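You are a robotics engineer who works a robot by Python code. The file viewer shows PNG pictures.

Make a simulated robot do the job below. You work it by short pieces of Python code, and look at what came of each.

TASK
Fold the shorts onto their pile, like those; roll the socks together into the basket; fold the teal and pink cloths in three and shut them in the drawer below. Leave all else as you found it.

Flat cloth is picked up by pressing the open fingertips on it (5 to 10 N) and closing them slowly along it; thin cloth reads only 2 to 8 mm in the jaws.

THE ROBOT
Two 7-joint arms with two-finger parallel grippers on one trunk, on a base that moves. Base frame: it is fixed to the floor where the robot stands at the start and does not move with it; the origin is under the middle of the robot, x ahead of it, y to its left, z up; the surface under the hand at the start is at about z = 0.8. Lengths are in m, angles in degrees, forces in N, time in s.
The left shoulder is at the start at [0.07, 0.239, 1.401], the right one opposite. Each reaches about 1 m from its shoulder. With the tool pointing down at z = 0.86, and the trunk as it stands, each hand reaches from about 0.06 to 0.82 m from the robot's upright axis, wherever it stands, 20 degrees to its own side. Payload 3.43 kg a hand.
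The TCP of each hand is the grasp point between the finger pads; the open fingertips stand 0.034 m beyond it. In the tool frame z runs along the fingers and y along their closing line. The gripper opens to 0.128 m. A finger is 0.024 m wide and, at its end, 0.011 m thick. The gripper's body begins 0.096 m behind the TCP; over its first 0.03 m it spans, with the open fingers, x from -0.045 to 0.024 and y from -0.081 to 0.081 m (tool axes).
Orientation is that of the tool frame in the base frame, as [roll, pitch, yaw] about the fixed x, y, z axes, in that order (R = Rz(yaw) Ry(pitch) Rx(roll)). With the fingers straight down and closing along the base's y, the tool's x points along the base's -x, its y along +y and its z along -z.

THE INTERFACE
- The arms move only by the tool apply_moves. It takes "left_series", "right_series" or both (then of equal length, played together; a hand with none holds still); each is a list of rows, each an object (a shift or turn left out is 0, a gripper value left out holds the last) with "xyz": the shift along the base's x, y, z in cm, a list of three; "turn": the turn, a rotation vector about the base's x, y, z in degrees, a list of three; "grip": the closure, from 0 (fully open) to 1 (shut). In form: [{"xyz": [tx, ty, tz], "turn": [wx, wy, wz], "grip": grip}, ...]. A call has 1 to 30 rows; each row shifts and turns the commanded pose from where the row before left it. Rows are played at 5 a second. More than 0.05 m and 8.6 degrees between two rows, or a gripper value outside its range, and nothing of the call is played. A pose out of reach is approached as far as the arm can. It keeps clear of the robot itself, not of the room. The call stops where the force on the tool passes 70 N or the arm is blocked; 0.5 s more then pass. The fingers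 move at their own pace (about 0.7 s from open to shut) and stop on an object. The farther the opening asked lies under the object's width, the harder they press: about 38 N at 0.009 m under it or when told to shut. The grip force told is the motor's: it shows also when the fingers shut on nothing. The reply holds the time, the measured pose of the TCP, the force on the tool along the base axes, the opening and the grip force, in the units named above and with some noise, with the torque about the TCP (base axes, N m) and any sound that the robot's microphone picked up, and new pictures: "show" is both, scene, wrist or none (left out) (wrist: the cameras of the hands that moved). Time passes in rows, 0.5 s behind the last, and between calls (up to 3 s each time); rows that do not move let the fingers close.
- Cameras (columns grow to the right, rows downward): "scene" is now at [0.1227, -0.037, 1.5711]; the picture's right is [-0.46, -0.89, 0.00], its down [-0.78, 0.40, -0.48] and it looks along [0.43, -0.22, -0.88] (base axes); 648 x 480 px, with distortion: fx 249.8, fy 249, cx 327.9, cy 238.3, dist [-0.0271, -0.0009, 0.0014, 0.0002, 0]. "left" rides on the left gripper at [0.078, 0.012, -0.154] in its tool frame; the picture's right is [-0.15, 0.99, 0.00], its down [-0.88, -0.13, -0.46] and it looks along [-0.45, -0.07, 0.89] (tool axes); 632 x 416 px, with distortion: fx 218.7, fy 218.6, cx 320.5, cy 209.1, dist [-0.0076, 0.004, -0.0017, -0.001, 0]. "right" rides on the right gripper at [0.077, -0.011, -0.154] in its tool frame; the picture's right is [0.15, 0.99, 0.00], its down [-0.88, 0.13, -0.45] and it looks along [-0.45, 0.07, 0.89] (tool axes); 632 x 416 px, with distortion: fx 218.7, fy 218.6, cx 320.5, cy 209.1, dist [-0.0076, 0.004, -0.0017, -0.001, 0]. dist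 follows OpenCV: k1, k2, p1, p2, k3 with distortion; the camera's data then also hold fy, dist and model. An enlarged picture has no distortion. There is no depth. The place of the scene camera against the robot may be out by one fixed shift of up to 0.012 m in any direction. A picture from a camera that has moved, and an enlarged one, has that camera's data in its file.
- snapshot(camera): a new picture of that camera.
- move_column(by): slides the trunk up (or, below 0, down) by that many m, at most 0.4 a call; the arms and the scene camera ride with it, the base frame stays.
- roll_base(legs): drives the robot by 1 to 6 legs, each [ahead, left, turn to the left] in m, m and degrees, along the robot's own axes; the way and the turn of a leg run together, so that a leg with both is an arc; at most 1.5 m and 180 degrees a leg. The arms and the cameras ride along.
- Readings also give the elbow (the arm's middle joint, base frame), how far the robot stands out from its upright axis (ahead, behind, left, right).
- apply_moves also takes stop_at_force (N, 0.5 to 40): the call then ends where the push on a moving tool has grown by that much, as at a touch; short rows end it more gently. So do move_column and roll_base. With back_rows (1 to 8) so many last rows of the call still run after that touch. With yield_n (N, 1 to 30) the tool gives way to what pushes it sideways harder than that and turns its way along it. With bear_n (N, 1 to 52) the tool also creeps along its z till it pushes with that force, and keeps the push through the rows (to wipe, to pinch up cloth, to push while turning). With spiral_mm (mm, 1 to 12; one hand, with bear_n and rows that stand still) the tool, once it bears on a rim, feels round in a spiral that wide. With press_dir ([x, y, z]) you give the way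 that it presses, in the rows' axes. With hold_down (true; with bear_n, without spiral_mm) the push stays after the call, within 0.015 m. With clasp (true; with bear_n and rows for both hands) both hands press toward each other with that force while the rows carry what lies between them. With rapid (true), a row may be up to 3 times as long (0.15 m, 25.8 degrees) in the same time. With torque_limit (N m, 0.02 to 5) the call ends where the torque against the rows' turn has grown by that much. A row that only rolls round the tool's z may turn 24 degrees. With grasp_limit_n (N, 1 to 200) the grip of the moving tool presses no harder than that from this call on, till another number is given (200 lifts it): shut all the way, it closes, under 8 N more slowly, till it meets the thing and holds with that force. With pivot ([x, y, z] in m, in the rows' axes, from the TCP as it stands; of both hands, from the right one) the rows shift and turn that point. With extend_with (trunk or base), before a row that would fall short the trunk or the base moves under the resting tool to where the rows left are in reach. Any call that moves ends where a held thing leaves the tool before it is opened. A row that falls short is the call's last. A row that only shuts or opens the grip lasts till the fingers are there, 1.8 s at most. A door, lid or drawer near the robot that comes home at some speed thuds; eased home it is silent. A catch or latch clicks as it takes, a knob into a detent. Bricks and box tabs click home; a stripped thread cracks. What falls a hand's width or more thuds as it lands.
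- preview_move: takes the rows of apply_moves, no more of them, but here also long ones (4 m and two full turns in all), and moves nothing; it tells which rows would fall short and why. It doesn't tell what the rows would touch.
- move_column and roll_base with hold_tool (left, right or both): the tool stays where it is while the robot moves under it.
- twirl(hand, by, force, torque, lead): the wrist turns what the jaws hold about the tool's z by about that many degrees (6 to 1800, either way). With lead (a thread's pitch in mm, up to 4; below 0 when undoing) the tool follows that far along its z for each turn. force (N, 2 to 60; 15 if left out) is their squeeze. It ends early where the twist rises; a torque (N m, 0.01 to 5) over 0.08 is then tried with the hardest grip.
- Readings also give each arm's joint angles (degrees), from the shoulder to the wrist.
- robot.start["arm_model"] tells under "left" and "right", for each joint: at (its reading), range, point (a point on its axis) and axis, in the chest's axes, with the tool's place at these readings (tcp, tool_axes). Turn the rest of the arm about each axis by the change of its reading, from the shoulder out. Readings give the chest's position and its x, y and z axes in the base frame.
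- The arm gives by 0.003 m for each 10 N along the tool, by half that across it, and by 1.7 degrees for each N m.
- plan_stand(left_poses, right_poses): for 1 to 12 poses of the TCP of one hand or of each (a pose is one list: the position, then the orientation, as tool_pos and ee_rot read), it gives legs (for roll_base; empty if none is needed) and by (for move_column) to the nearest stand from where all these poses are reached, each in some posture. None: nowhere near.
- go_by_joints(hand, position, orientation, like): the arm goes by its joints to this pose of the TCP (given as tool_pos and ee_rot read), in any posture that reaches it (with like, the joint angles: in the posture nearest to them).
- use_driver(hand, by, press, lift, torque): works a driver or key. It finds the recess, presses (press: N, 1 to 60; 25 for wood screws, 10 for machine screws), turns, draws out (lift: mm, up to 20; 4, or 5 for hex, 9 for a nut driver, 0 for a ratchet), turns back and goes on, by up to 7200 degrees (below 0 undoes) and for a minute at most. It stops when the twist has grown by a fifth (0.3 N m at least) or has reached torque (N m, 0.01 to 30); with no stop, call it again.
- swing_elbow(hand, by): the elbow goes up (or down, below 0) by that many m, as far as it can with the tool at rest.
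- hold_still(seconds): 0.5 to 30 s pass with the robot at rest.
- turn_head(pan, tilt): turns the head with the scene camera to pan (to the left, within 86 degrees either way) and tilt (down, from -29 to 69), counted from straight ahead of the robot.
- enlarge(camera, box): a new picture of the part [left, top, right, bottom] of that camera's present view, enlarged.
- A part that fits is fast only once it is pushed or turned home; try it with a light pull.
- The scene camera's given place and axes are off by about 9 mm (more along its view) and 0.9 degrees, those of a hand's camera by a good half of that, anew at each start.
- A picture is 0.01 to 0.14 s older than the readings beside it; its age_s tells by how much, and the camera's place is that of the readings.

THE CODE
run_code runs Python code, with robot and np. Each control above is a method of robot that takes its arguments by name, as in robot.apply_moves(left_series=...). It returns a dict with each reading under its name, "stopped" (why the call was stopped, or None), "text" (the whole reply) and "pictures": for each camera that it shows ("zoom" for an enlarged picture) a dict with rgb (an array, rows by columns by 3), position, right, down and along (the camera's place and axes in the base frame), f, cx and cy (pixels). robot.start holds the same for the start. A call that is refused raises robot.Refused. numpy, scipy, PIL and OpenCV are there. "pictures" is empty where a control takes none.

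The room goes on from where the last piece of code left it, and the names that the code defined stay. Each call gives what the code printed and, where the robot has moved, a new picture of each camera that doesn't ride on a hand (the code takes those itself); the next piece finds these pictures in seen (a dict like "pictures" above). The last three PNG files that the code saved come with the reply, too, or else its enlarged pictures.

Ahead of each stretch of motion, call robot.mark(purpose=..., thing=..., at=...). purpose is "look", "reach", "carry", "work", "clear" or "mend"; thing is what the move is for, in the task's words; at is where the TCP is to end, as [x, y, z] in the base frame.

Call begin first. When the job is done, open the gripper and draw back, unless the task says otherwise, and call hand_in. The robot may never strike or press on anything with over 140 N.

Request:
begin()

```text
The code runs in /workdir/runs/start0.
clock: 0.0
left_tool_pos: [0.5216, 0.0196, 0.9101]
left_ee_rot: [-180.0, -0.2, -179.8]
left_wrist_force: [0.0, 0.0, 0.0]
left_moment: [0.0, 0.0, 0.0]
left_width: 0.128
left_grip_force: 0.1
left_joint angles: [48.2, 16.6, -72.5, 97.0, 50.7, -96.7, 71.8]
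left_elbow: [0.389, 0.332, 1.128]
right_tool_pos: [0.3157, -0.3092, 0.9011]
right_ee_rot: [179.9, 0.0, -180.0]
right_wrist_force: [0.0, 0.0, 0.0]
right_moment: [0.0, 0.0, 0.0]
right_width: 0.128
right_grip_force: 0.1
right_joint angles: [-12.0, 28.2, -7.1, 134.8, 28.5, -114.8, 26.9]
right_elbow: [0.023, -0.438, 1.023]
trunk travel left (down, up): [-0.881, 0.059]
robot x, y, heading: [-0.0002, -0.0001, -0.1]
stands out: [0.57, 0.3, 0.4, 0.52]
chest position: [0.0037, -0.0012, 1.4005]
chest axes: [[1.0, 0.0, -0.0027], [0.0, 1.0, 0.0008], [0.0027, -0.0008, 1.0]]
head pan, tilt: [-27.5, 61.1]
at 0 s; pictures: scene
```

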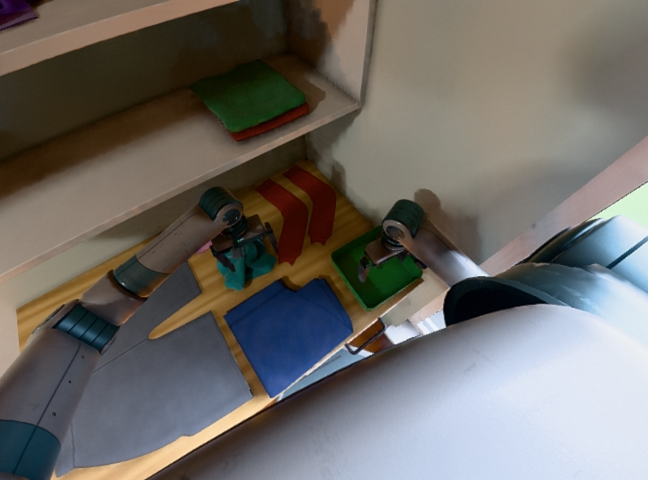

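```python
import numpy as np, cv2, json
from PIL import Image
print(robot.start.keys())
print(robot.start['text'] if 'text' in robot.start else '')
print(robot.start['arm_model'])
for k,v in robot.start['pictures'].items():
    print(k,{a:b for a,b in v.items() if a!='rgb'})
def save(p,name,scale=1):
    im=Image.fromarray(p['rgb'] if isinstance(p,dict) else p)
    if scale!=1: im=im.resize((int(im.width*scale),int(im.height*scale)),Image.LANCZOS)
    im.save(name)
l=robot.snapshot(camera='left'); r=robot.snapshot(camera='right')
print(l['text'])
save(l['pictures']['left'],'l.png',2); save(r['pictures']['right'],'r.png',2)
save(robot.start['pictures']['scene'],'s.png',2)
```

```text
dict_keys(['stopped', 'text', 'clock', 'left_tool_pos', 'left_ee_rot', 'left_wrist_force', 'left_moment', 'left_width', 'left_grip_force', 'left_joint angles', 'left_elbow', 'right_tool_pos', 'right_ee_rot', 'right_wrist_force', 'right_moment', 'right_width', 'right_grip_force', 'right_joint angles', 'right_elbow', 'trunk travel left (down, up)', 'robot x, y, heading', 'stands out', 'chest position', 'chest axes', 'head pan, tilt', 'pictures', 'arm_model'])
clock: 0.0
left_tool_pos: [0.5216, 0.0196, 0.9101]
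left_ee_rot: [-180.0, -0.2, -179.8]
left_wrist_force: [0.0, 0.0, 0.0]
left_moment: [0.0, 0.0, 0.0]
left_width: 0.128
left_grip_force: 0.1
left_joint angles: [48.2, 16.6, -72.5, 97.0, 50.7, -96.7, 71.8]
left_elbow: [0.389, 0.332, 1.128]
right_tool_pos: [0.3157, -0.3092, 0.9011]
right_ee_rot: [179.9, 0.0, -180.0]
right_wrist_force: [0.0, 0.0, 0.0]
right_moment: [0.0, 0.0, 0.0]
right_width: 0.128
right_grip_force: 0.1
right_joint angles: [-12.0, 28.2, -7.1, 134.8, 28.5, -114.8, 26.9]
right_elbow: [0.023, -0.438, 1.023]
trunk travel left (down, up): [-0.881, 0.059]
robot x, y, heading: [-0.0002, -0.0001, -0.1]
stands out: [0.57, 0.3, 0.4, 0.52]
chest position: [0.0037, -0.0012, 1.4005]
chest axes: [[1.0, 0.0, -0.0027], [0.0, 1.0, 0.0008], [0.0027, -0.0008, 1.0]]
head pan, tilt: [-27.5, 61.1]
{'left': {'at': [48.16, 16.63, -72.55, 96.99, 50.71, -96.75, 71.83], 'range': [[-66.0, 170.0], [-23.0, 147.0], [-147.0, 147.0], [2.0, 144.0], [-164.0, 164.0], [-115.0, 115.0], [-172.0, 172.0]], 'point': [[0.0663, 0.1645, 0.0004], [0.0663, 0.2406, 0.0003], [0.1582, 0.2773, -0.0816], [0.386, 0.3331, -0.2714], [0.4445, 0.2373, -0.2789], [0.5162, 0.0217, -0.2513], [0.5163, 0.0216, -0.3063]], 'axis': [[0.0, -1.0, 0.0008], [0.6651, 0.0006, 0.7467], [-0.7155, -0.2857, 0.6375], [-0.5704, -0.288, -0.7692], [-0.3132, 0.942, -0.1204], [-0.9489, -0.3157, -0.0014], [-0.0023, 0.0024, 1.0]], 'slides': [False, False, False, False, False, False, False], 'tcp': [0.5167, 0.0211, -0.4873], 'tool_axes': [[-1.0, -0.004, -0.0023], [-0.004, 1.0, -0.0024], [0.0023, -0.0024, -1.0]]}, 'right': {'at': [-12.01, 28.21, -7.13, 134.83, 28.47, -114.76, 26.91], 'range': [[-66.0, 170.0], [-23.0, 147.0], [-147.0, 147.0], [2.0, 144.0], [-164.0, 164.0], [-115.0, 115.0], [-172.0, 172.0]], 'point': [[0.0663, -0.1621, 0.0007],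 [0.0663, -0.2383, 0.0007], [0.043, -0.2991, -0.11], [0.02, -0.4376, -0.3771], [0.1249, -0.4017, -0.3576], [0.3098, -0.3076, -0.2609], [0.3101, -0.3076, -0.3159]], 'axis': [[0.0, -1.0, 0.0008], [-0.9787, 0.0002, 0.2055], [-0.1811, -0.4735, -0.862], [0.2178, -0.874, 0.4343], [0.8078, 0.4112, 0.4223], [0.4526, -0.8917, 0.0025], [0.0045, -0.0005, -1.0]], 'slides': [False, False, False, False, False, False, False], 'tcp': [0.3109, -0.3077, -0.4969], 'tool_axes': [[-1.0, 0.0, -0.0045], [0.0, 1.0, -0.0005], [0.0045, -0.0005, -1.0]]}}
scene {'position': array([ 0.1227, -0.037 ,  1.5711]), 'right': array([-4.615e-01, -8.871e-01,  5.000e-04]), 'down': array([-0.778 ,  0.4044, -0.4808]), 'along': array([ 0.4263, -0.2223, -0.8768]), 'f': 249.8, 'cx': 327.9, 'cy': 238.3, 'fy': 249.0, 'dist': array([-0.0271, -0.0009,  0.0014,  0.0002,  0.    ]), 'model': 'radial', 'age_s': 0.113}
right {'position': array([ 0.2392, -0.3201,  1.0556]), 'right': array([-1.451e-01,  9.894e-01,  1.000e-04]), 'down': array([0.8811, 0.1292, 0.455 ]), 'along': array([ 0.4502,  0.0661, -0.8905]), 'f': 218.7, 'cx': 320.5, 'cy': 209.1, 'fy': 218.6, 'dist': array([-0.0076,  0.004 , -0.0017, -0.001 ,  0.    ]), 'model': 'radial', 'age_s': 0.114}
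left {'position': array([0.4439, 0.0305, 1.0643]), 'right': array([ 0.1437,  0.9896, -0.0022]), 'down': array([ 0.8824, -0.1271,  0.4531]), 'along': array([ 0.4481, -0.0671, -0.8914]), 'f': 218.7, 'cx': 320.5, 'cy': 209.1, 'fy': 218.6, 'dist': array([-0.0076,  0.004 , -0.0017, -0.001 ,  0.    ]), 'model': 'radial', 'age_s': 0.097}
taken
at 0 s; pictures: l.png, r.png, s.png
```

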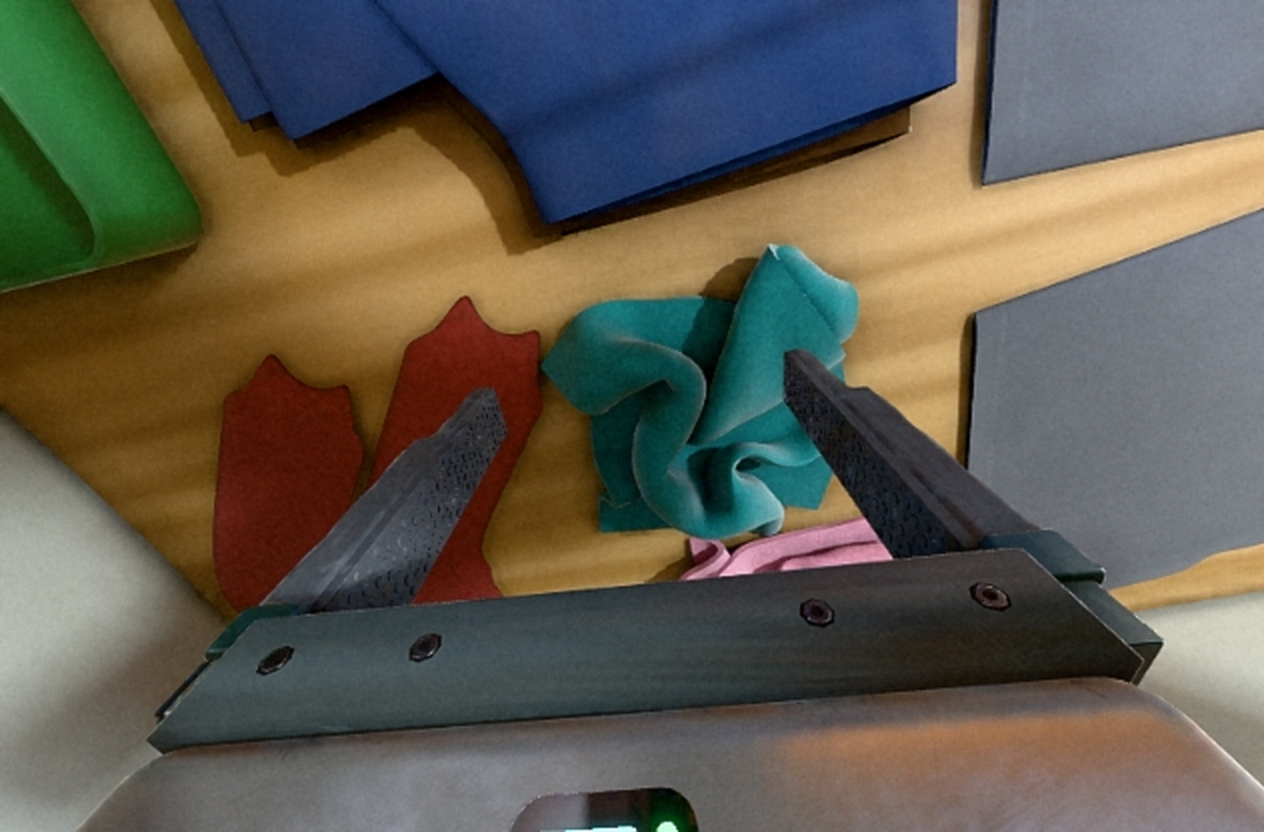

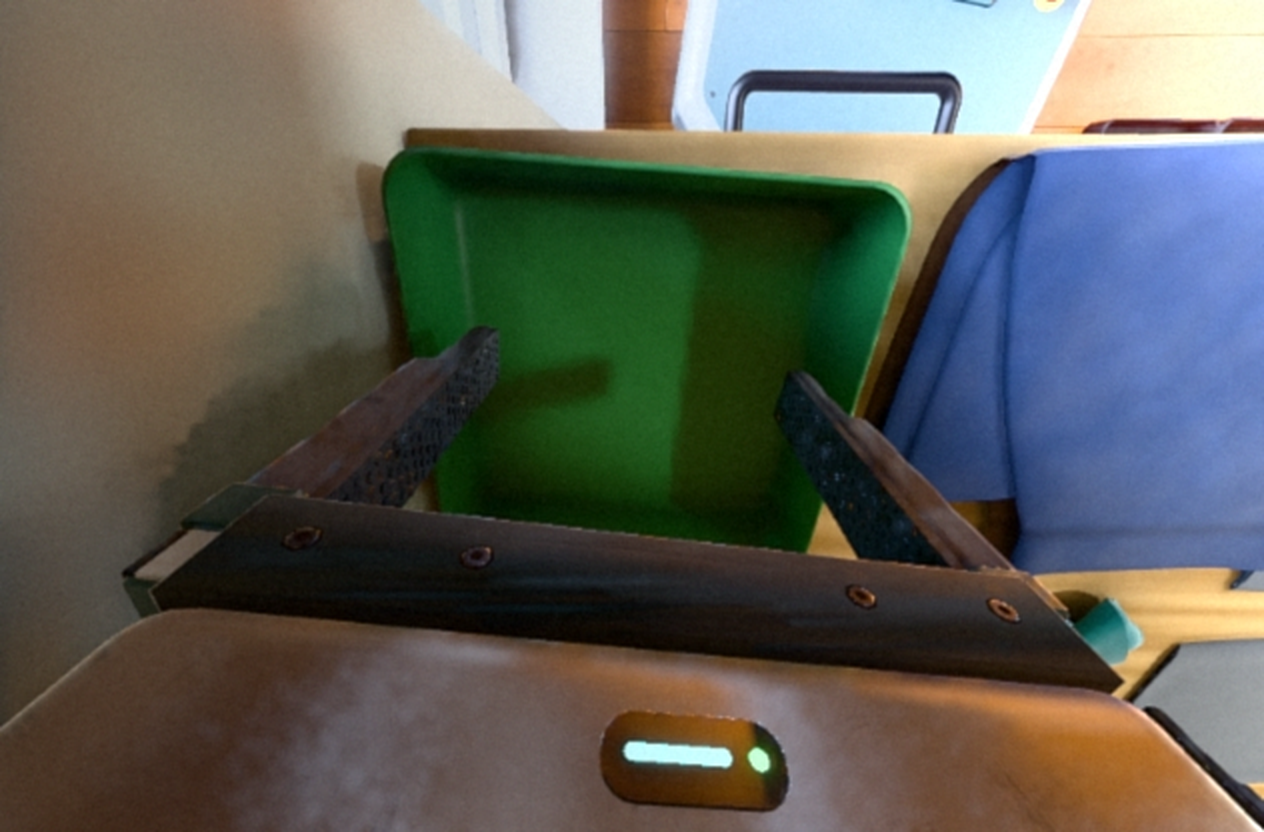

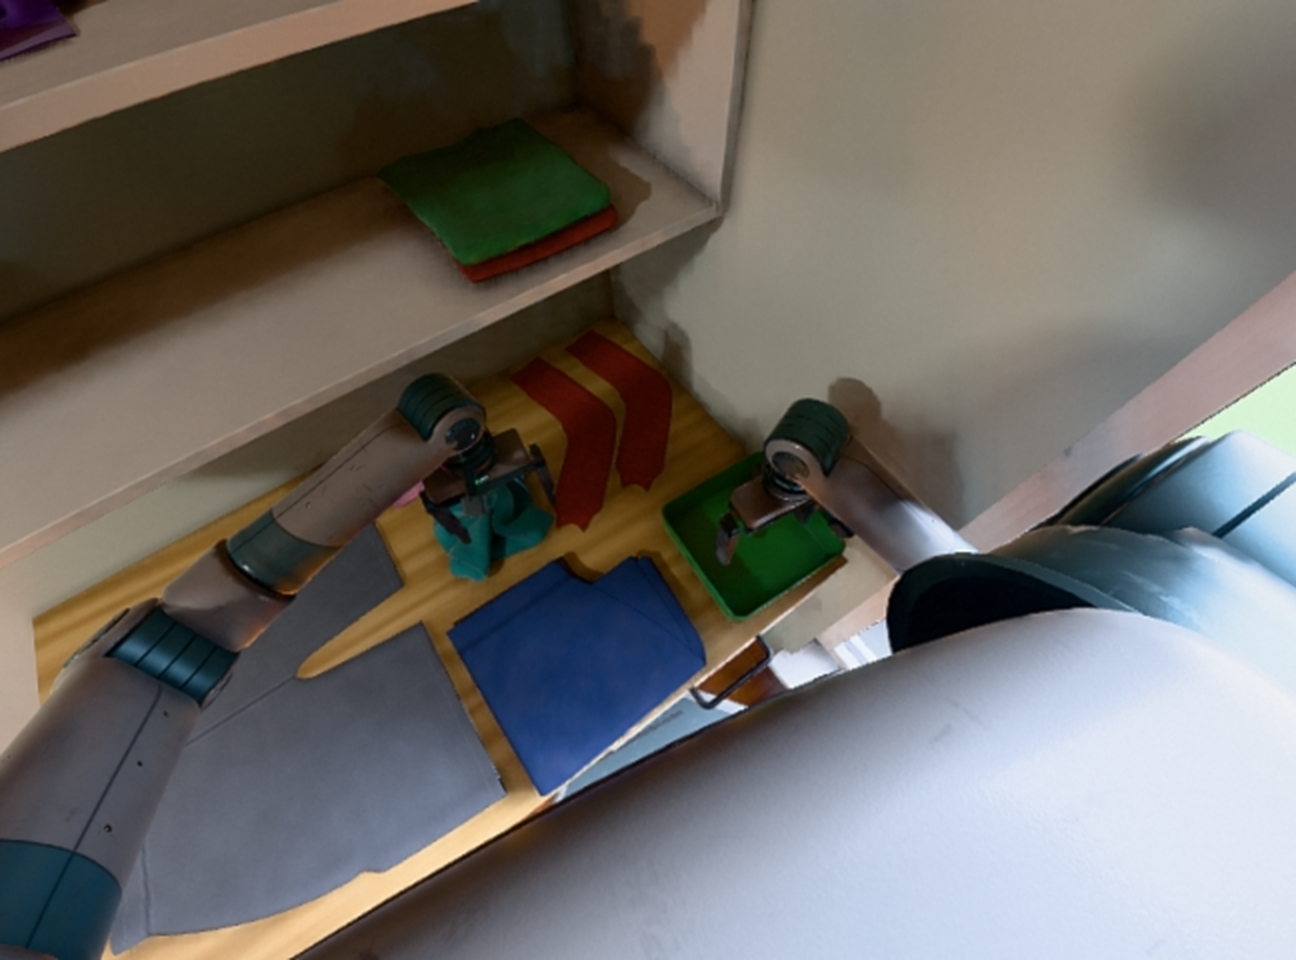

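```python
def proj(p,X):
    X=np.asarray(X,float); d=X-p['position']
    x=d@p['right']; y=d@p['down']; z=d@p['along']
    z=np.where(z<1e-3,1e-3,z)
    x=x/z; y=y/z
    k=p.get('dist',None)
    if k is not None:
        r2=np.minimum(x*x+y*y,4.5); rad=1+k[0]*r2+k[1]*r2**2+k[4]*r2**3
        xd=x*rad+2*k[2]*x*y+k[3]*(r2+2*x*x); yd=y*rad+k[2]*(r2+2*y*y)+2*k[3]*x*y
        x,y=xd,yd
    return np.stack([p['cx']+p['f']*x,p['cy']+p.get('fy',p['f'])*y],-1)
def ray(p,u,v):
    k=p.get('dist',None)
    K=np.array([[p['f'],0,p['cx']],[0,p.get('fy',p['f']),p['cy']],[0,0,1]])
    if k is not None:
        x,y=cv2.undistortPoints(np.array([[[u,v]]],float),K,np.array(k,float))[0,0]
    else: x,y=(u-p['cx'])/p['f'],(v-p['cy'])/K[1,1]
    d=p['right']*x+p['down']*y+p['along']; return d/np.linalg.norm(d)
def bp(p,u,v,z=0.8):
    d=ray(p,u,v); return p['position']+d*(z-p['position'][2])/d[2]
def tri(obs):
    A=np.zeros((3,3));b=np.zeros(3)
    for p,u,v in obs:
        d=ray(p,u,v);M=np.eye(3)-np.outer(d,d);A+=M;b+=M@p['position']
    X=np.linalg.solve(A,b)
    return X,[np.round(proj(p,X)-[u,v],1) for p,u,v in obs]
def top(p,name,z=0.8,xr=(0.15,0.9),yr=(-0.55,0.85),s=1000,grid=0.05,gain=1.0,pts=None):
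    # image: up=+x, left=+y
    xs=np.arange(xr[1],xr[0],-1/s); ys=np.arange(yr[1],yr[0],-1/s)
    Y,X=np.meshgrid(ys,xs); P=np.stack([X,Y,np.full_like(X,z)],-1)
    uv=proj(p,P).astype(np.float32)
    im=cv2.remap(np.ascontiguousarray(p['rgb']),uv[...,0],uv[...,1],cv2.INTER_CUBIC)
    if gain!=1: im=(255*(im/255.)**(1/gain)).astype(np.uint8)
    ov=im.copy()
    for x in np.arange(np.ceil(xr[0]/grid)*grid,xr[1],grid):
        r=int(round((xr[1]-x)*s)); cv2.line(ov,(0,r),(im.shape[1],r),(255,255,255),1)
    for y in np.arange(np.ceil(yr[0]/grid)*grid,yr[1],grid):
        c=int(round((yr[1]-y)*s)); cv2.line(ov,(c,0),(c,im.shape[0]),(255,255,255),1)
    im=cv2.addWeighted(im,0.8,ov,0.2,0)
    for x in np.arange(np.ceil(xr[0]/grid)*grid,xr[1],grid):
        r=int(round((xr[1]-x)*s)); cv2.putText(im,'%.2f'%x,(2,r+4),0,0.4,(255,255,0),1)
    for y in np.arange(np.ceil(yr[0]/grid)*grid,yr[1],grid):
        c=int(round((yr[1]-y)*s)); cv2.putText(im,'%.2f'%y,(c-16,12),0,0.4,(255,255,0),1)
    if pts is not None:
        for q in pts: cv2.circle(im,(int((yr[1]-q[1])*s),int((xr[1]-q[0])*s)),4,(255,0,255),-1)
    if name: Image.fromarray(im).save(name)
    return im
S0=robot.start['pictures']['scene']; L0=l['pictures']['left']; R0=r['pictures']['right']
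robot.mark(purpose='look',thing='the counter with shorts, socks and cloths')
o=robot.turn_head(pan=25,tilt=58)
S1=o['pictures']['scene']
save(S1,'s.png',2)
top(S0,'t0.png',gain=1.3); top(S1,'t1.png',gain=1.3)
```

```text
at 2 s; pictures: scene, s.png, t0.png, t1.png
```

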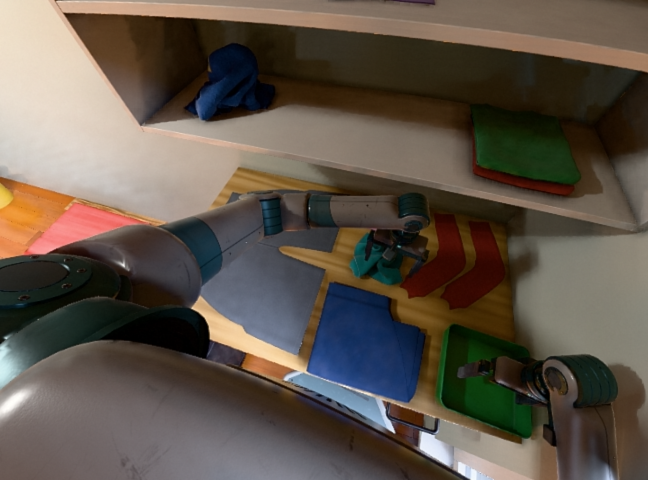

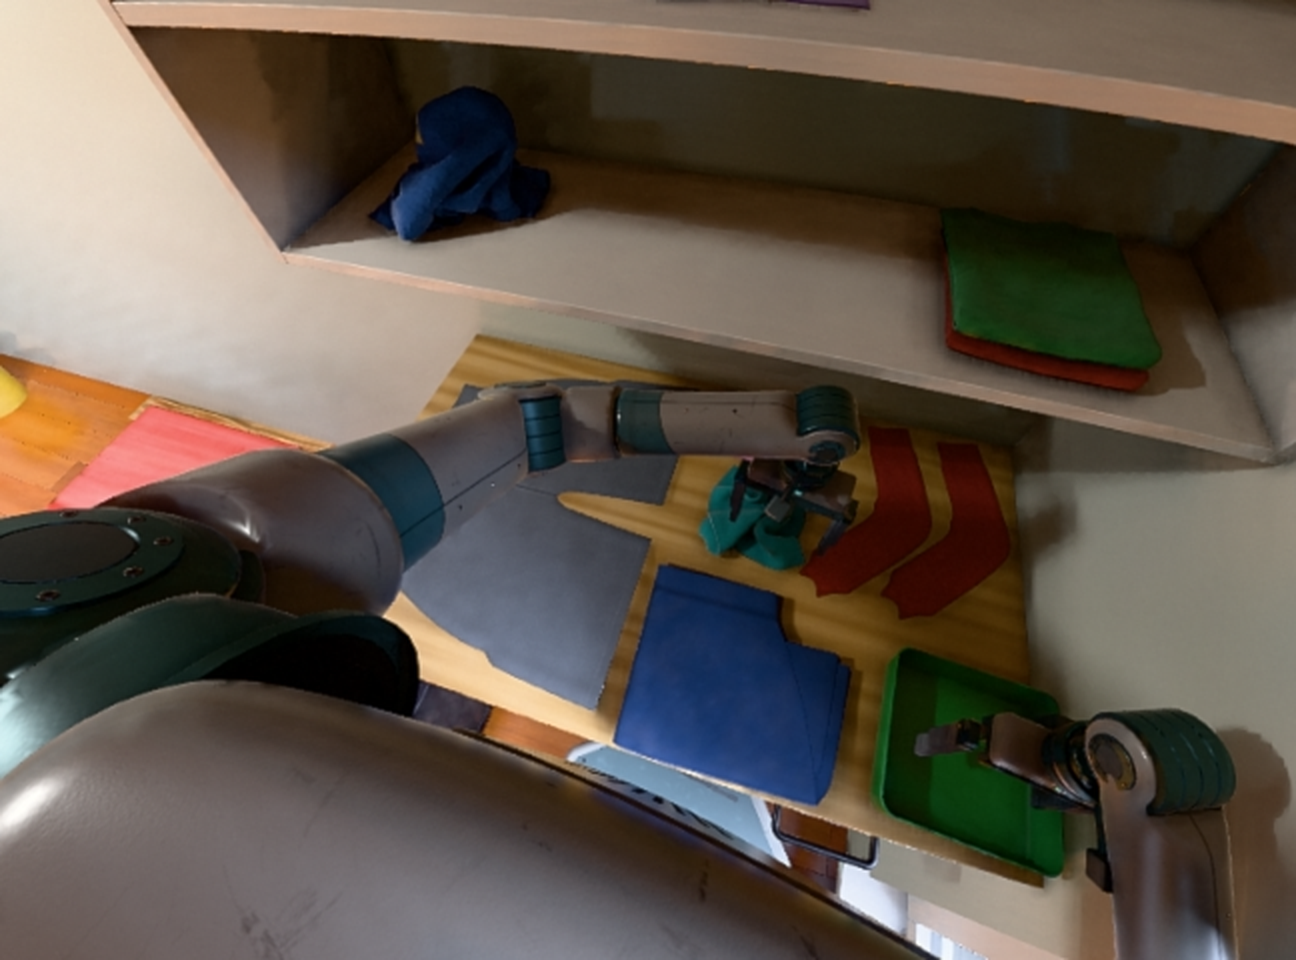

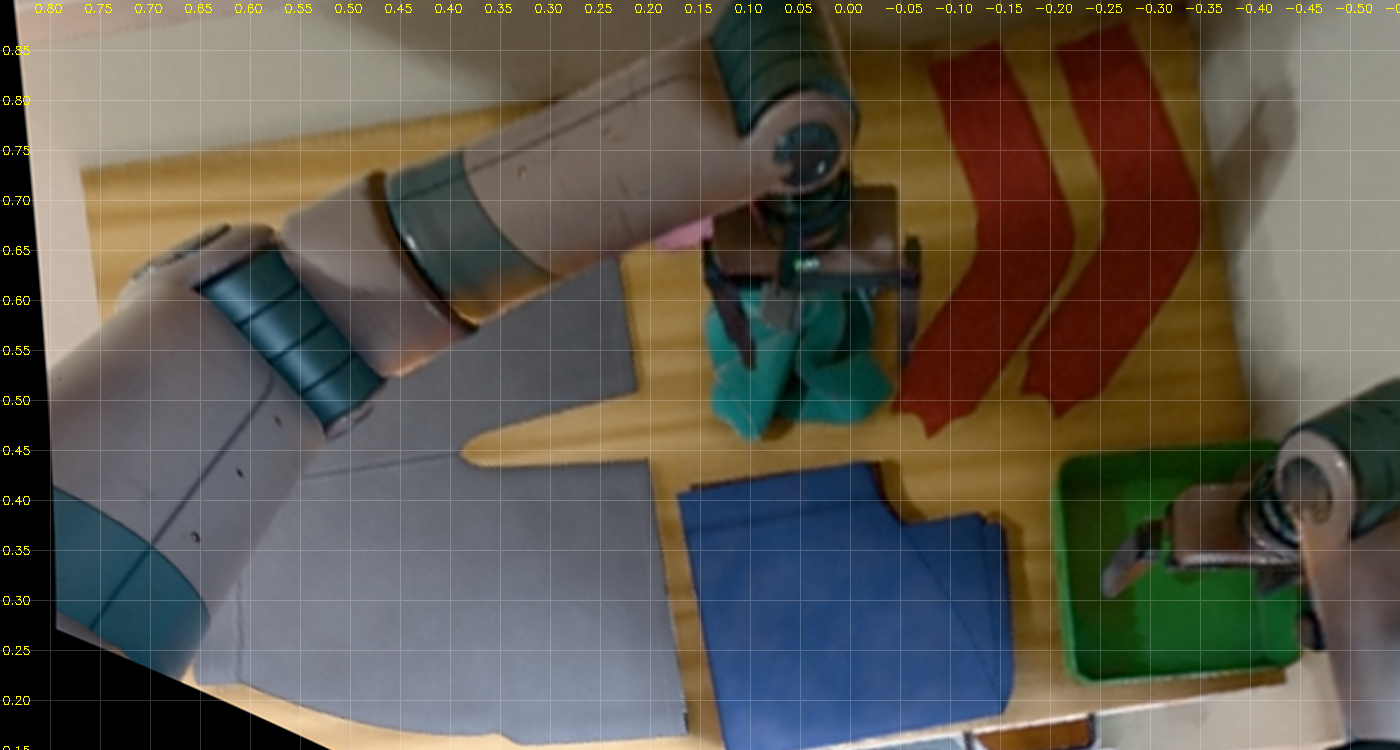

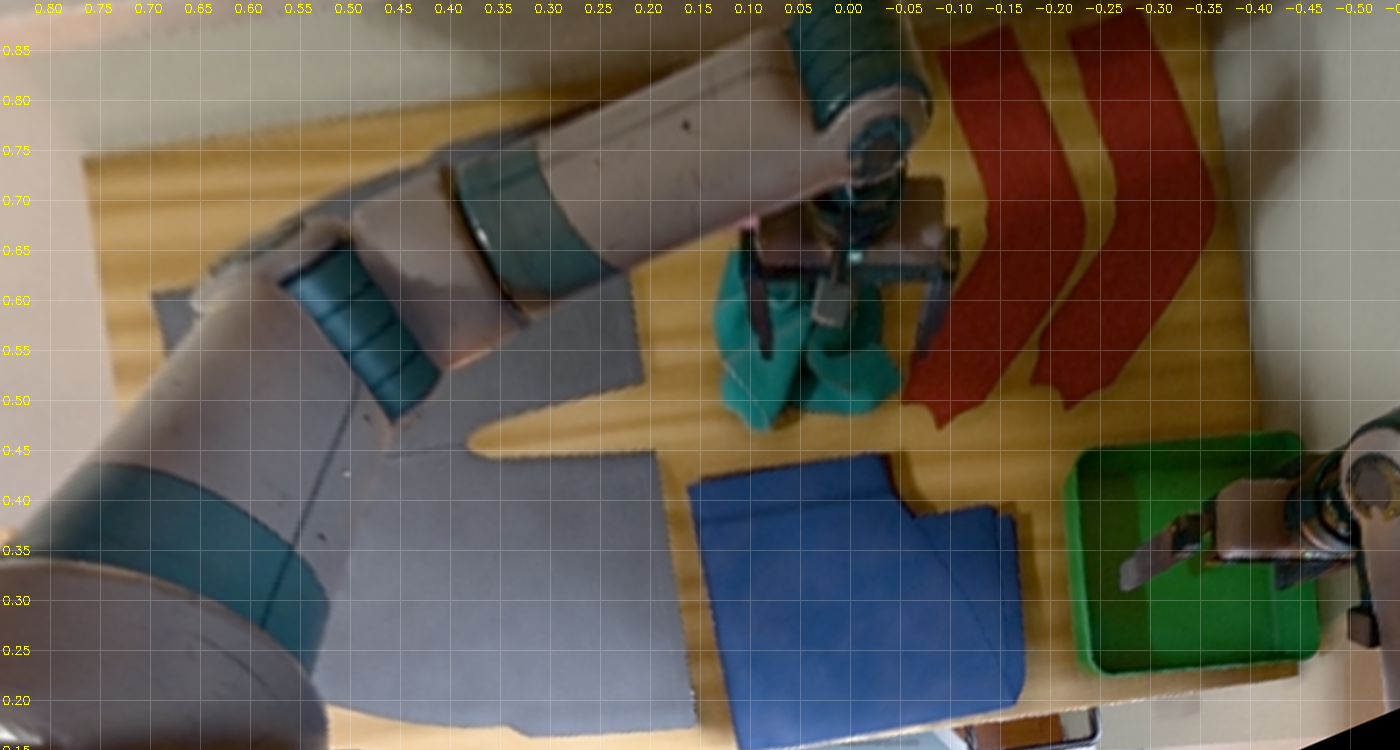

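```python
def zoom(cam,box,name=None,gain=1.0):
    o=robot.enlarge(camera=cam,box=[int(b) for b in box]); p=o['pictures']['zoom']
    im=p['rgb']
    if gain!=1: im=(255*(im/255.)**(1/gain)).astype(np.uint8)
    if name: Image.fromarray(im).save(name)
    return p
Z1=zoom('scene',[295,265,445,415],'z1.png',1.4)
print(Z1['rgb'].shape,{a:b for a,b in Z1.items() if a!='rgb'})
Z2=zoom('left',[70,0,290,140],'z2.png',1.6)
Z3=zoom('right',[410,50,632,300],'z3.png',1.4)
```

```text
(481, 648, 3) {'position': array([0.1286, 0.0334, 1.5756]), 'right': array([ 0.423 , -0.9061, -0.0019]), 'down': array([-0.7692, -0.358 , -0.5293]), 'along': array([ 0.4789,  0.2253, -0.8485]), 'f': 782.7, 'cx': 189.3, 'cy': -84.1, 'age_s': 0.088}
at 2 s; pictures: z1.png, z2.png, z3.png
```

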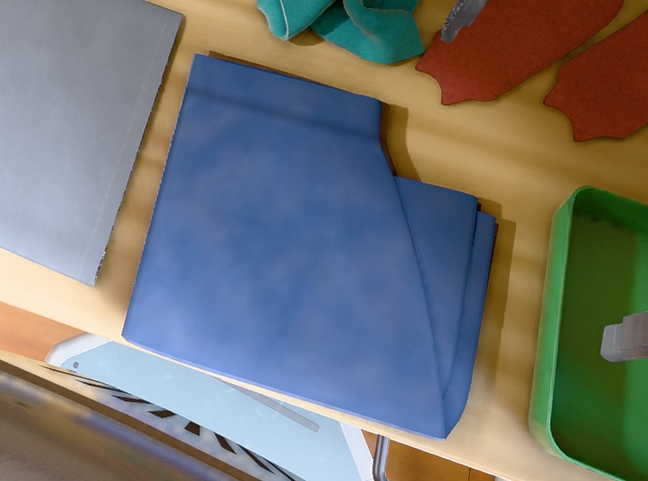

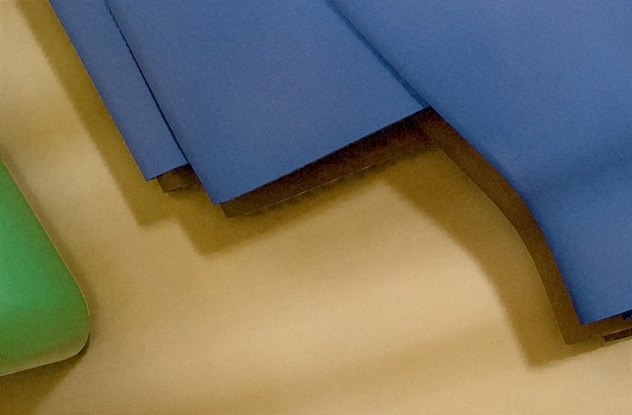

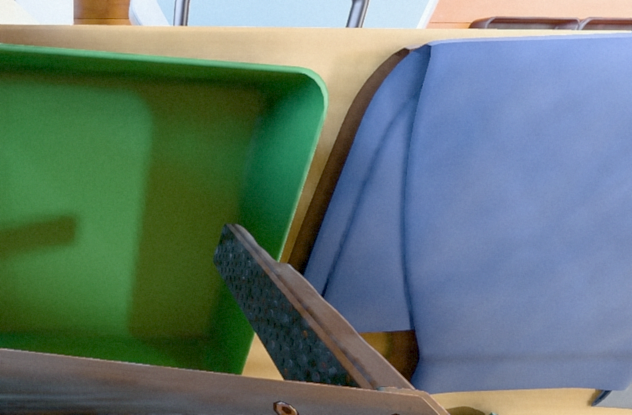

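```python
print('shelf corner',tri([(S0,718/2,207/2),(S1,1277/2,450/2)]))
print('shelf corner low',tri([(S0,718/2,217/2),(S1,1277/2,463/2)]))
# pile corner
print('table back right',bp(S0,613/2,320/2),bp(S1,1012/2,443/2))
print('table back left',bp(S0,33/2,617/2),bp(S1,476/2,335/2))
print('table front right',bp(S0,845/2,560/2),bp(S1,1043/2,884/2),bp(R0,408/2,128/2))
print('front edge R',bp(R0,1260/2,134/2),bp(R0,700/2,130/2))
print('hem corner',tri([(S0,423/2,621/2),(S1,650/2,539/2),(L0,982/2,184/2)]))
print('hem corner2',tri([(S0,402/2,585/2),(S1,664/2,504/2),(L0,974/2,312/2)]))
print('sock toe',tri([(S0,583/2,530/2),(S1,819/2,597/2),(L0,466/2,295/2)]))
print('pile corner',tri([(S0,448/2,633/2),(S1,659/2,564/2),(L0,956/2,84/2)]))
print('pile corner2',tri([(S0,559/2,558/2),(S1,778/2,596/2),(L0,552/2,223/2),(R0,1013/2,572/2)]))
print('table fr',tri([(S0,845/2,560/2),(S1,1043/2,884/2),(R0,408/2,128/2)]))
print('handle',tri([(S0,772/2,656/2),(S1,872/2,864/2),(R0,742/2,84/2)]),tri([(S0,708/2,706/2),(S1,779/2,833/2),(R0,950/2,84/2)]))
for z in (1.1,1.15,1.2,1.25):
    print(z,bp(S1,1277/2,450/2,z),bp(S1,284/2,252/2,z))
top(L0,'t0.png',xr=(0.3,0.9),yr=(-0.45,0.45),gain=1.3)
top(R0,'t1.png',xr=(0.05,0.6),yr=(-0.5,0.25),gain=1.3)
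```

```text
shelf corner (array([ 0.52843624, -0.31800437,  1.26438306]), [array([-0.8, -2.8]), array([-2. ,  3.2])])
shelf corner low (array([ 0.48220341, -0.28709066,  1.28954591]), [array([-0.8, -2.9]), array([-2.1,  3.3])])
table back right [ 0.87966172 -0.32811393  0.8       ] [ 0.92791154 -0.35316838  0.8       ]
table back left [0.73103313 0.76774141 0.8       ] [0.73698608 0.76457313 0.8       ]
table front right [ 0.21950822 -0.43303634  0.8       ] [ 0.22876834 -0.44811657  0.8       ] [ 0.22710227 -0.43715035  0.8       ]
front edge R [ 0.16976553 -0.02202159  0.8       ] [ 0.20699573 -0.29541132  0.8       ]
hem corner (array([0.45345114, 0.20438703, 0.79202149]), [array([-1.7, -3.2]), array([-1.8, -1.1]), array([ -9.4, -10.1])])
hem corner2 (array([0.5184247 , 0.20846188, 0.80728323]), [array([ 0.2, -4.1]), array([-1.9, -1.2]), array([ -3.7, -10.9])])
sock toe (array([ 0.47970656, -0.08839741,  0.7766437 ]), [array([ 1.7, -2.6]), array([-2.4, -0.6]), array([ 0.2, -3.7])])
pile corner (array([0.4101314, 0.1698284, 0.8108123]), [array([-1.7, -3. ]), array([-2.5, -1.1]), array([-13. ,  -9.1])])
pile corner2 (array([ 0.43842689, -0.0227349 ,  0.82212254]), [array([-1.8, -2.7]), array([-2.1, -1.8]), array([ -8.9, -11.1]), array([-4.5, -3.4])])
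table fr (array([ 0.22411713, -0.43182932,  0.81406523]), [array([ 0.3, -2.5]), array([-3.3, -0.2]), array([-1.6, -4.9])])
handle (array([ 0.16287424, -0.26937403,  0.72096897]), [array([-0.9, -3.3]), array([-2.5,  0.2]), array([-0.5, -7.3])]) (array([ 0.14494729, -0.14082748,  0.72143499]), [array([-0.1, -3.3]), array([-2.5, -0.3]), array([ 1.4, -6.5])])
1.1 [ 0.75314424 -0.51045586  1.1       ] [0.53362644 0.88828348 1.1       ]
1.15 [ 0.68748567 -0.4532801   1.15      ] [0.49104586 0.79840927 1.15      ]
1.2 [ 0.62182711 -0.39610434  1.2       ] [0.44846529 0.70853506 1.2       ]
1.25 [ 0.55616855 -0.33892857  1.25      ] [0.40588471 0.61866085 1.25      ]
at 2 s; pictures: t0.png, t1.png
```

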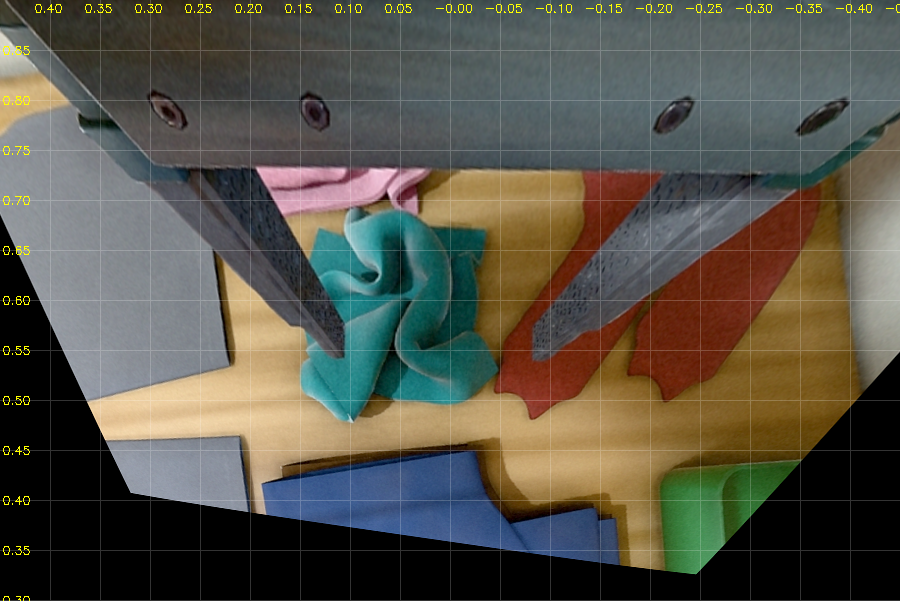

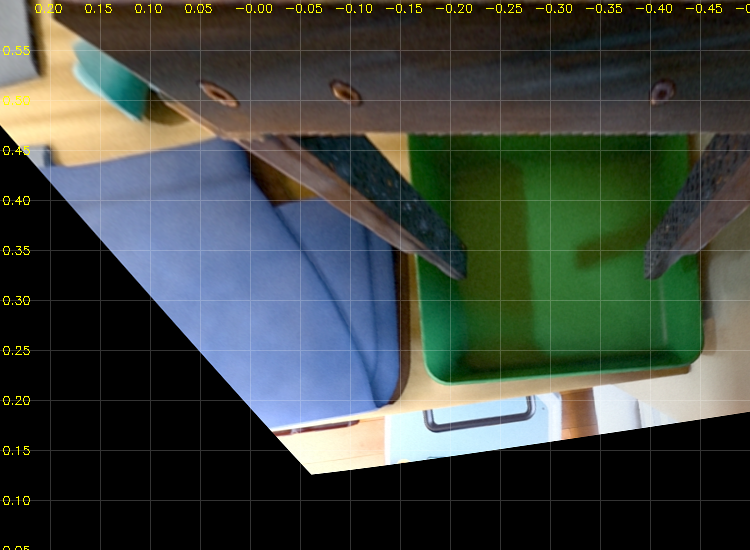

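```python
zoom('scene',[190,315,310,405],'z1.png',1.5)
zoom('right',[500,10,632,100],'z2.png',1.3)
zoom('left',[260,110,460,300],'z3.png',1.4)
print(bp(S1,420/2,683/2,0),bp(S1,492/2,708/2,0),bp(S1,420/2,683/2,0.3),bp(S1,492/2,708/2,0.3))
for z in (0,0.15,0.3): print(z,bp(R0,1090/2,124/2,z),bp(R0,1230/2,122/2,z), bp(R0,1033/2,130/2,z),bp(R0,675/2,125/2,z),bp(S1,570/2,755/2,z))
```

```text
[0.06312922 0.78177217 0.        ] [0.09871528 0.54725818 0.        ] [0.0755951  0.63927938 0.3       ] [0.10440544 0.44941771 0.3       ]
0 [-0.01778867  0.56123762  0.        ] [-0.05808615  0.83617713  0.        ] [0.007739   0.45274851 0.        ] [ 0.10527781 -0.26984838  0.        ] [0.09084582 0.28173518 0.        ]
0.15 [0.01872924 0.43600018 0.15      ] [-0.015842    0.67187098  0.15      ] [0.04062944 0.34292729 0.15      ] [ 0.12430806 -0.2769891   0.15      ] [0.09444009 0.25809322 0.15      ]
0.3 [0.05524714 0.31076274 0.3       ] [0.02640214 0.50756484 0.3       ] [0.07351988 0.23310607 0.3       ] [ 0.14333831 -0.28412982  0.3       ] [0.09803435 0.23445125 0.3       ]
at 2 s; pictures: z1.png, z2.png, z3.png
```

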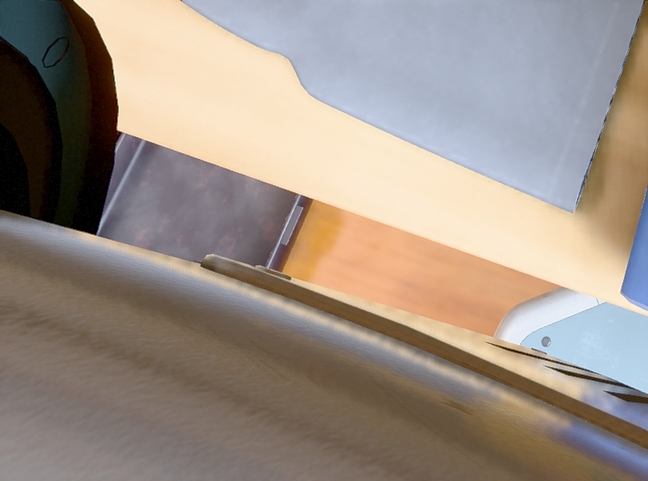

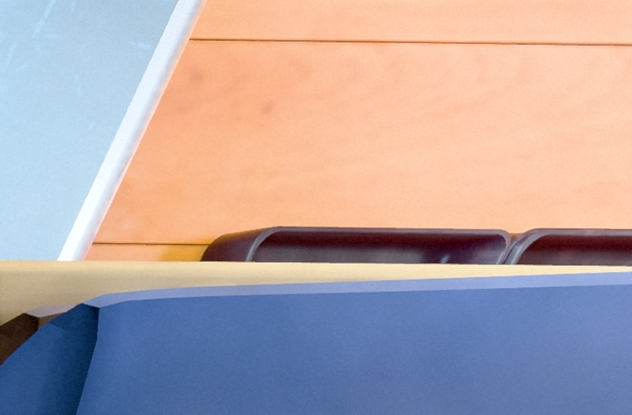

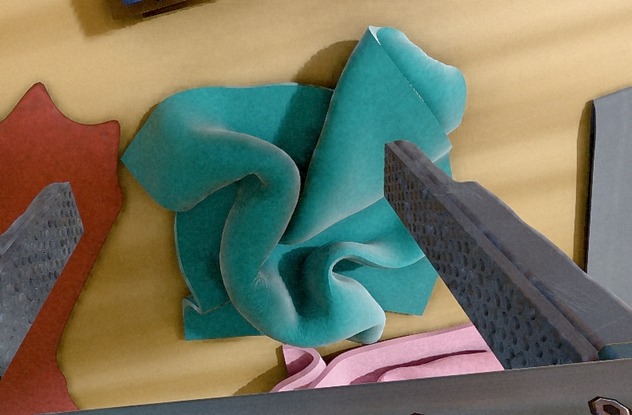

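```python
from scipy.spatial.transform import Rotation as Rot, Slerp
from scipy.interpolate import PchipInterpolator
TH=7.9
def Rz(a): return Rot.from_euler('z',a,degrees=True).as_matrix()
def Ry(a): return Rot.from_euler('y',a,degrees=True).as_matrix()
def Rx(a): return Rot.from_euler('x',a,degrees=True).as_matrix()
RD=np.diag([-1.,1,-1])
def W(u,v,z): return Rz(TH)@np.array([u,v,z],float)
def T(X): return np.asarray(X,float)@Rz(TH)
def ori(yaw=0,tilt=0,spin=0,side=0):
    # table frame: yaw of the lean direction, tilt: fingers lean that way, spin about vertical before tilt
    return Rz(TH+yaw)@Ry(-tilt)@Rx(side)@Rz(spin)@RD
def eul(R): return [float(a) for a in Rot.from_matrix(R).as_euler('xyz',degrees=True)]
ST={'o':o}
def upd(o):
    if 'left_tool_pos' in o: ST['o']=o
    return o
def pose(h):
    o=ST['o']; return np.array(o[h+'_tool_pos'],float),Rot.from_euler('xyz',o[h+'_ee_rot'],degrees=True).as_matrix()
AM=robot.start['arm_model']
def fk(h,q,o=None):
    o=o or ST['o']; m=AM[h]
    R=np.eye(3);t=np.zeros(3);pts=[]
    for i in range(7):
        p=np.array(m['point'][i]);a=np.array(m['axis'][i]);a=a/np.linalg.norm(a)
        pts.append(R@p+t)
        Ri=Rot.from_rotvec(a*np.radians(q[i]-m['at'][i])).as_matrix()
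        t=R@(p-Ri@p)+t;R=R@Ri
    pts.append(R@np.array(m['tcp'])+t)
    C=np.array(o['chest axes']).T;c=np.array(o['chest position'])
    return np.array(pts)@C.T+c, C@R@np.array(m['tool_axes']).T
def rep(o=None):
    o=o or ST['o']
    if o.get('stopped'): print('STOPPED:',o['stopped'])
    for h in ('left','right'):
        P,_=fk(h,o[h+'_joint angles'],o)
        print(h,'uvz',np.round(T(o[h+'_tool_pos']),4),'rot',o[h+'_ee_rot'],'F',o[h+'_wrist_force'],'w',o[h+'_width'],'gf',o[h+'_grip_force'],'q',o[h+'_joint angles'],'elb',np.round(T(P[3]),3),'wr',np.round(T(P[5]),3))
    extra=[s for s in o['text'].split('\n') if not any(s.startswith(k) for k in ('left_','right_','clock','trunk travel','stands out','chest','head pan','robot x'))]
    print('t',o['clock'],'base',o['robot x, y, heading'],'chest z',o['chest position'][2],extra)
def series(h,keys,start=None):
    # keys: list of (n_rows, uvz or None, R or None, grip or None); smooth through the keys
    p0,R0=start or pose(h)
    ts=[0];Ps=[p0];Rs=[R0];gs=[]
    for k in keys:
        n,p,R,g=(list(k)+[None]*3)[:4]
        ts.append(ts[-1]+n);Ps.append(Ps[-1] if p is None else W(*p));Rs.append(Rs[-1] if R is None else R);gs.append(g)
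    N=ts[-1];tt=np.arange(N+1)
    Ps=np.array(Ps)
    P=PchipInterpolator(ts,Ps,axis=0)(tt) if len(ts)>2 else Ps[0]+np.outer(tt/N,Ps[1]-Ps[0])
    RR=Slerp(ts,Rot.from_matrix(Rs))(tt)
    rows=[]
    for i in range(1,N+1):
        d={'xyz':[float(x) for x in (P[i]-P[i-1])*100],'turn':[float(x) for x in np.degrees((RR[i]*RR[i-1].inv()).as_rotvec())]}
        rows.append(d)
    for j,g in enumerate(gs):
        if g is None: continue
        if isinstance(g,tuple):
            n=ts[j+1]-ts[j]
            for i in range(n): rows[ts[j]+i]['grip']=float(g[0]+(g[1]-g[0])*(i+1)/n)
        else: rows[ts[j]]['grip']=float(g)
    return rows
def G(w): return float(np.clip(1-w/0.128,0,1))
def mx(rows): return round(max(np.linalg.norm(r['xyz']) for r in rows),2),round(max(np.linalg.norm(r['turn']) for r in rows),2)
def mv(L=None,R=None,prev=False,**kw):
    a={}
    if L: a['left_series']=series('left',L)
    if R: a['right_series']=series('right',R)
    if prev:
        print({k:mx(v) for k,v in a.items()})
        o=robot.preview_move(**a);print(o['text']);return o
    o=upd(robot.apply_moves(**a,**kw));rep(o);return o
def snap(c): return robot.snapshot(camera=c)['pictures'][c]
def topT(p,name=None,z=0.8,ur=(0.12,0.86),vr=(-0.5,0.7),s=1100,grid=0.05,gain=1.3,pts=None,alpha=0.18):
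    us=np.arange(ur[1],ur[0],-1/s); vs=np.arange(vr[1],vr[0],-1/s)
    V,U=np.meshgrid(vs,us); P=np.stack([U,V,np.full_like(U,z)],-1)@Rz(TH).T
    uv=proj(p,P).astype(np.float32)
    im=cv2.remap(np.ascontiguousarray(p['rgb']),uv[...,0],uv[...,1],cv2.INTER_CUBIC)
    if gain!=1: im=(255*(im/255.)**(1/gain)).astype(np.uint8)
    ov=im.copy()
    gu=np.arange(np.ceil(ur[0]/grid-1e-6)*grid,ur[1],grid);gv=np.arange(np.ceil(vr[0]/grid-1e-6)*grid,vr[1],grid)
    for x in gu:
        r=int(round((ur[1]-x)*s)); cv2.line(ov,(0,r),(im.shape[1],r),(255,255,255),1)
    for y in gv:
        c=int(round((vr[1]-y)*s)); cv2.line(ov,(c,0),(c,im.shape[0]),(255,255,255),1)
    im=cv2.addWeighted(im,1-alpha,ov,alpha,0)
    for x in gu: cv2.putText(im,'%.2f'%x,(2,int(round((ur[1]-x)*s))+4),0,0.4,(255,255,0),1)
    for y in gv: cv2.putText(im,'%.2f'%y,(int(round((vr[1]-y)*s))-16,12),0,0.4,(255,255,0),1)
    if pts is not None:
        for q in pts: cv2.circle(im,(int((vr[1]-q[1])*s),int((ur[1]-q[0])*s)),4,(255,0,255),-1)
    if name: Image.fromarray(im).save(name)
    return im
rep()
for h,p in (('left',L0),('right',R0)):
    P,R=pose(h)
    print(h,[np.round(proj(p,P+R@np.array([x,y,0.034]))*2) for x in (0.012,-0.012) for y in (-0.064,0.064)])
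o=mv(L=[(10,T([0.36,0.36,1.02]),Rz(-TH)@ori(0,15))],R=[(10,T([0.36,-0.12,1.02]),Rz(-TH)@ori(0,15))],prev=True)
print(o.keys())
```

```text
left uvz [ 0.5194 -0.0526  0.9102] rot [-180.0, -0.2, -179.8] F [0.2, 0.2, 0.3] w 0.128 gf 0.0 q [48.2, 16.6, -72.5, 96.9, 50.8, -96.8, 71.8] elb [0.431 0.275 1.129] wr [ 0.518 -0.051  1.148]
right uvz [ 0.2702 -0.35    0.9012] rot [179.9, -0.1, -180.0] F [0.1, 0.2, 0.1] w 0.128 gf 0.0 q [-12.0, 28.2, -7.1, 134.8, 28.6, -114.8, 26.9] elb [-0.038 -0.437  1.023] wr [ 0.268 -0.349  1.138]
t 1.6 base [-0.0002, -0.0001, -0.1] chest z 1.4005 []
left [array([501., 380.]), array([781., 341.]), array([516., 426.]), array([781., 390.])]
right [array([500., 337.]), array([781., 376.]), array([500., 387.]), array([766., 422.])]
{'left_series': (np.float64(3.93), np.float64(1.52)), 'right_series': (np.float64(2.28), np.float64(1.51))}
left hand would fall short: row 10 (row 10: joint 4 at its end (1 is at the shoulder); short by 0.04 m and 2.0 degrees; the last pose is in reach with the trunk moved by 0.05 m; with extend_with the robot looks for a place from which the rows are in reach)
right hand would fall short: row 6, 7, 8, 9 (row 6: joint 4, 6 at its end (1 is at the shoulder); short by 0.012 m and 1.0 degrees; the last pose is in reach with the trunk moved by 0.05 m; with extend_with the robot looks for a place from which the rows are in reach)
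dict_keys(['stopped', 'text', 'left hand would fall short', 'right hand would fall short', 'pictures'])
at 2 s; pictures: scene
```

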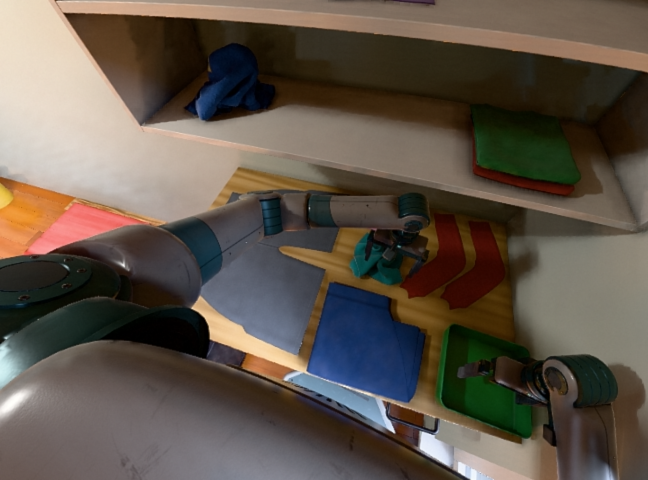

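```python
def mx(rows): return float(round(max(np.linalg.norm(r['xyz']) for r in rows),2)),float(round(max(np.linalg.norm(r['turn']) for r in rows),2))
Rr=Rz(-TH)@ori(0,30)
Lk=[(4,T([0.49,0.12,0.93]),Rz(-TH)@ori(0,14)),(7,T([0.52,0.37,1.0]),Rr)]
Rk=[(4,T([0.38,-0.28,0.945]),Rz(-TH)@ori(0,8)),(7,T([0.52,-0.03,1.0]),Rr)]
o=mv(L=Lk,R=Rk,prev=True)
# reach of the fold's end poses from the planned stand
def PL(u,v,z,R): return [float(a) for a in W(u,v,z)]+eul(R)
print(robot.plan_stand(left_poses=[PL(0.68,0.575,0.83,ori(0,30)),PL(0.32,0.575,0.84,ori(0,30))],right_poses=[PL(0.79,0.18,0.83,ori(0,30)),PL(0.21,0.18,0.84,ori(0,20))])['text'])
```

```text
{'left_series': (4.46, 3.55), 'right_series': (5.68, 3.14)}
every row is in reach
legs: [[0.075, 0.15, 0.0], [0.0, 0.0, 30.0]]
by: 0.0
at 2 s; pictures: scene
```

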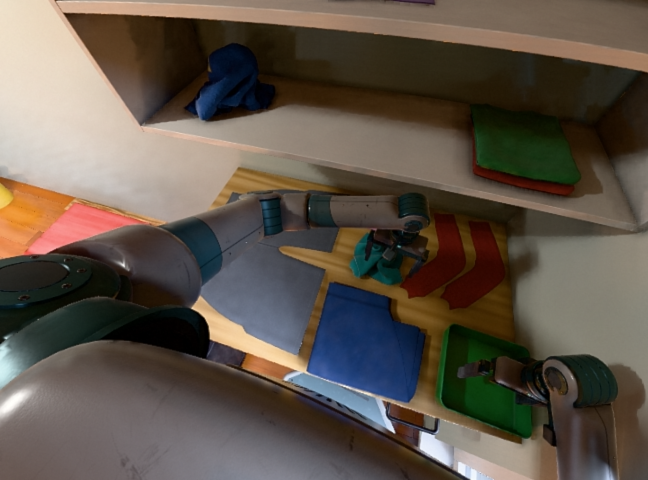

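```python
robot.mark(purpose='reach',thing='the far edge of the shorts',at=[float(a) for a in W(0.79,0.18,0.84)])
Lk=[(5,T([0.49,0.12,0.93]),Rz(-TH)@ori(0,15),G(0.09)),(8,T([0.50,0.37,1.0]),Rz(-TH)@ori(0,35),G(0.045))]
Rk=[(5,T([0.38,-0.27,0.945]),Rz(-TH)@ori(0,10),G(0.09)),(8,T([0.50,-0.03,1.0]),Rz(-TH)@ori(0,35),G(0.045))]
o=mv(L=Lk,R=Rk)
S2=snap('scene')
if not o['stopped']:
    d=W(-0.04,0.19,0)
    o=upd(robot.roll_base(legs=[[float(d[0]),float(d[1]),0.0],[0,0,8.0]]));rep(o)
    S3=o['pictures']['scene']; L3=snap('left');R3=snap('right')
    topT(S3,'t0.png');save(L3,'l.png',1.5);save(R3,'r.png',1.5)
```

```text
STOPPED: stopped in row 4 (right hand): the arm was blocked; the commanded pose is now the measured one
left uvz [ 0.5073 -0.0143  0.9161] rot [-179.8, 5.7, -179.9] F [-0.5, 0.4, 0.1] w 0.0899 gf 0.0 q [46.3, 22.4, -73.6, 106.7, 45.3, -96.3, 75.0] elb [0.418 0.322 1.126] wr [ 0.481 -0.009  1.152]
right uvz [ 0.29   -0.3382  0.9172] rot [179.8, 3.4, -179.9] F [0.3, -0.4, 0.2] w 0.0899 gf 0.0 q [-8.2, 32.5, -12.7, 136.1, 30.7, -112.1, 33.8] elb [-0.017 -0.463  1.037] wr [ 0.273 -0.336  1.154]
t 2.8 base [-0.0005, 0.0004, -0.2] chest z 1.4009 ["left joints allow a turn about the tool's z of: [280.0, -130.0]", "right joints allow a turn about the tool's z of: [140.0, -250.0]", 'the right forearm leant on something, up to 45 N', 'stops so far: 1', 'stopped in row 4 (right hand): the arm was blocked; the commanded pose is now the measured one']
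at 3 s; pictures: scene
```

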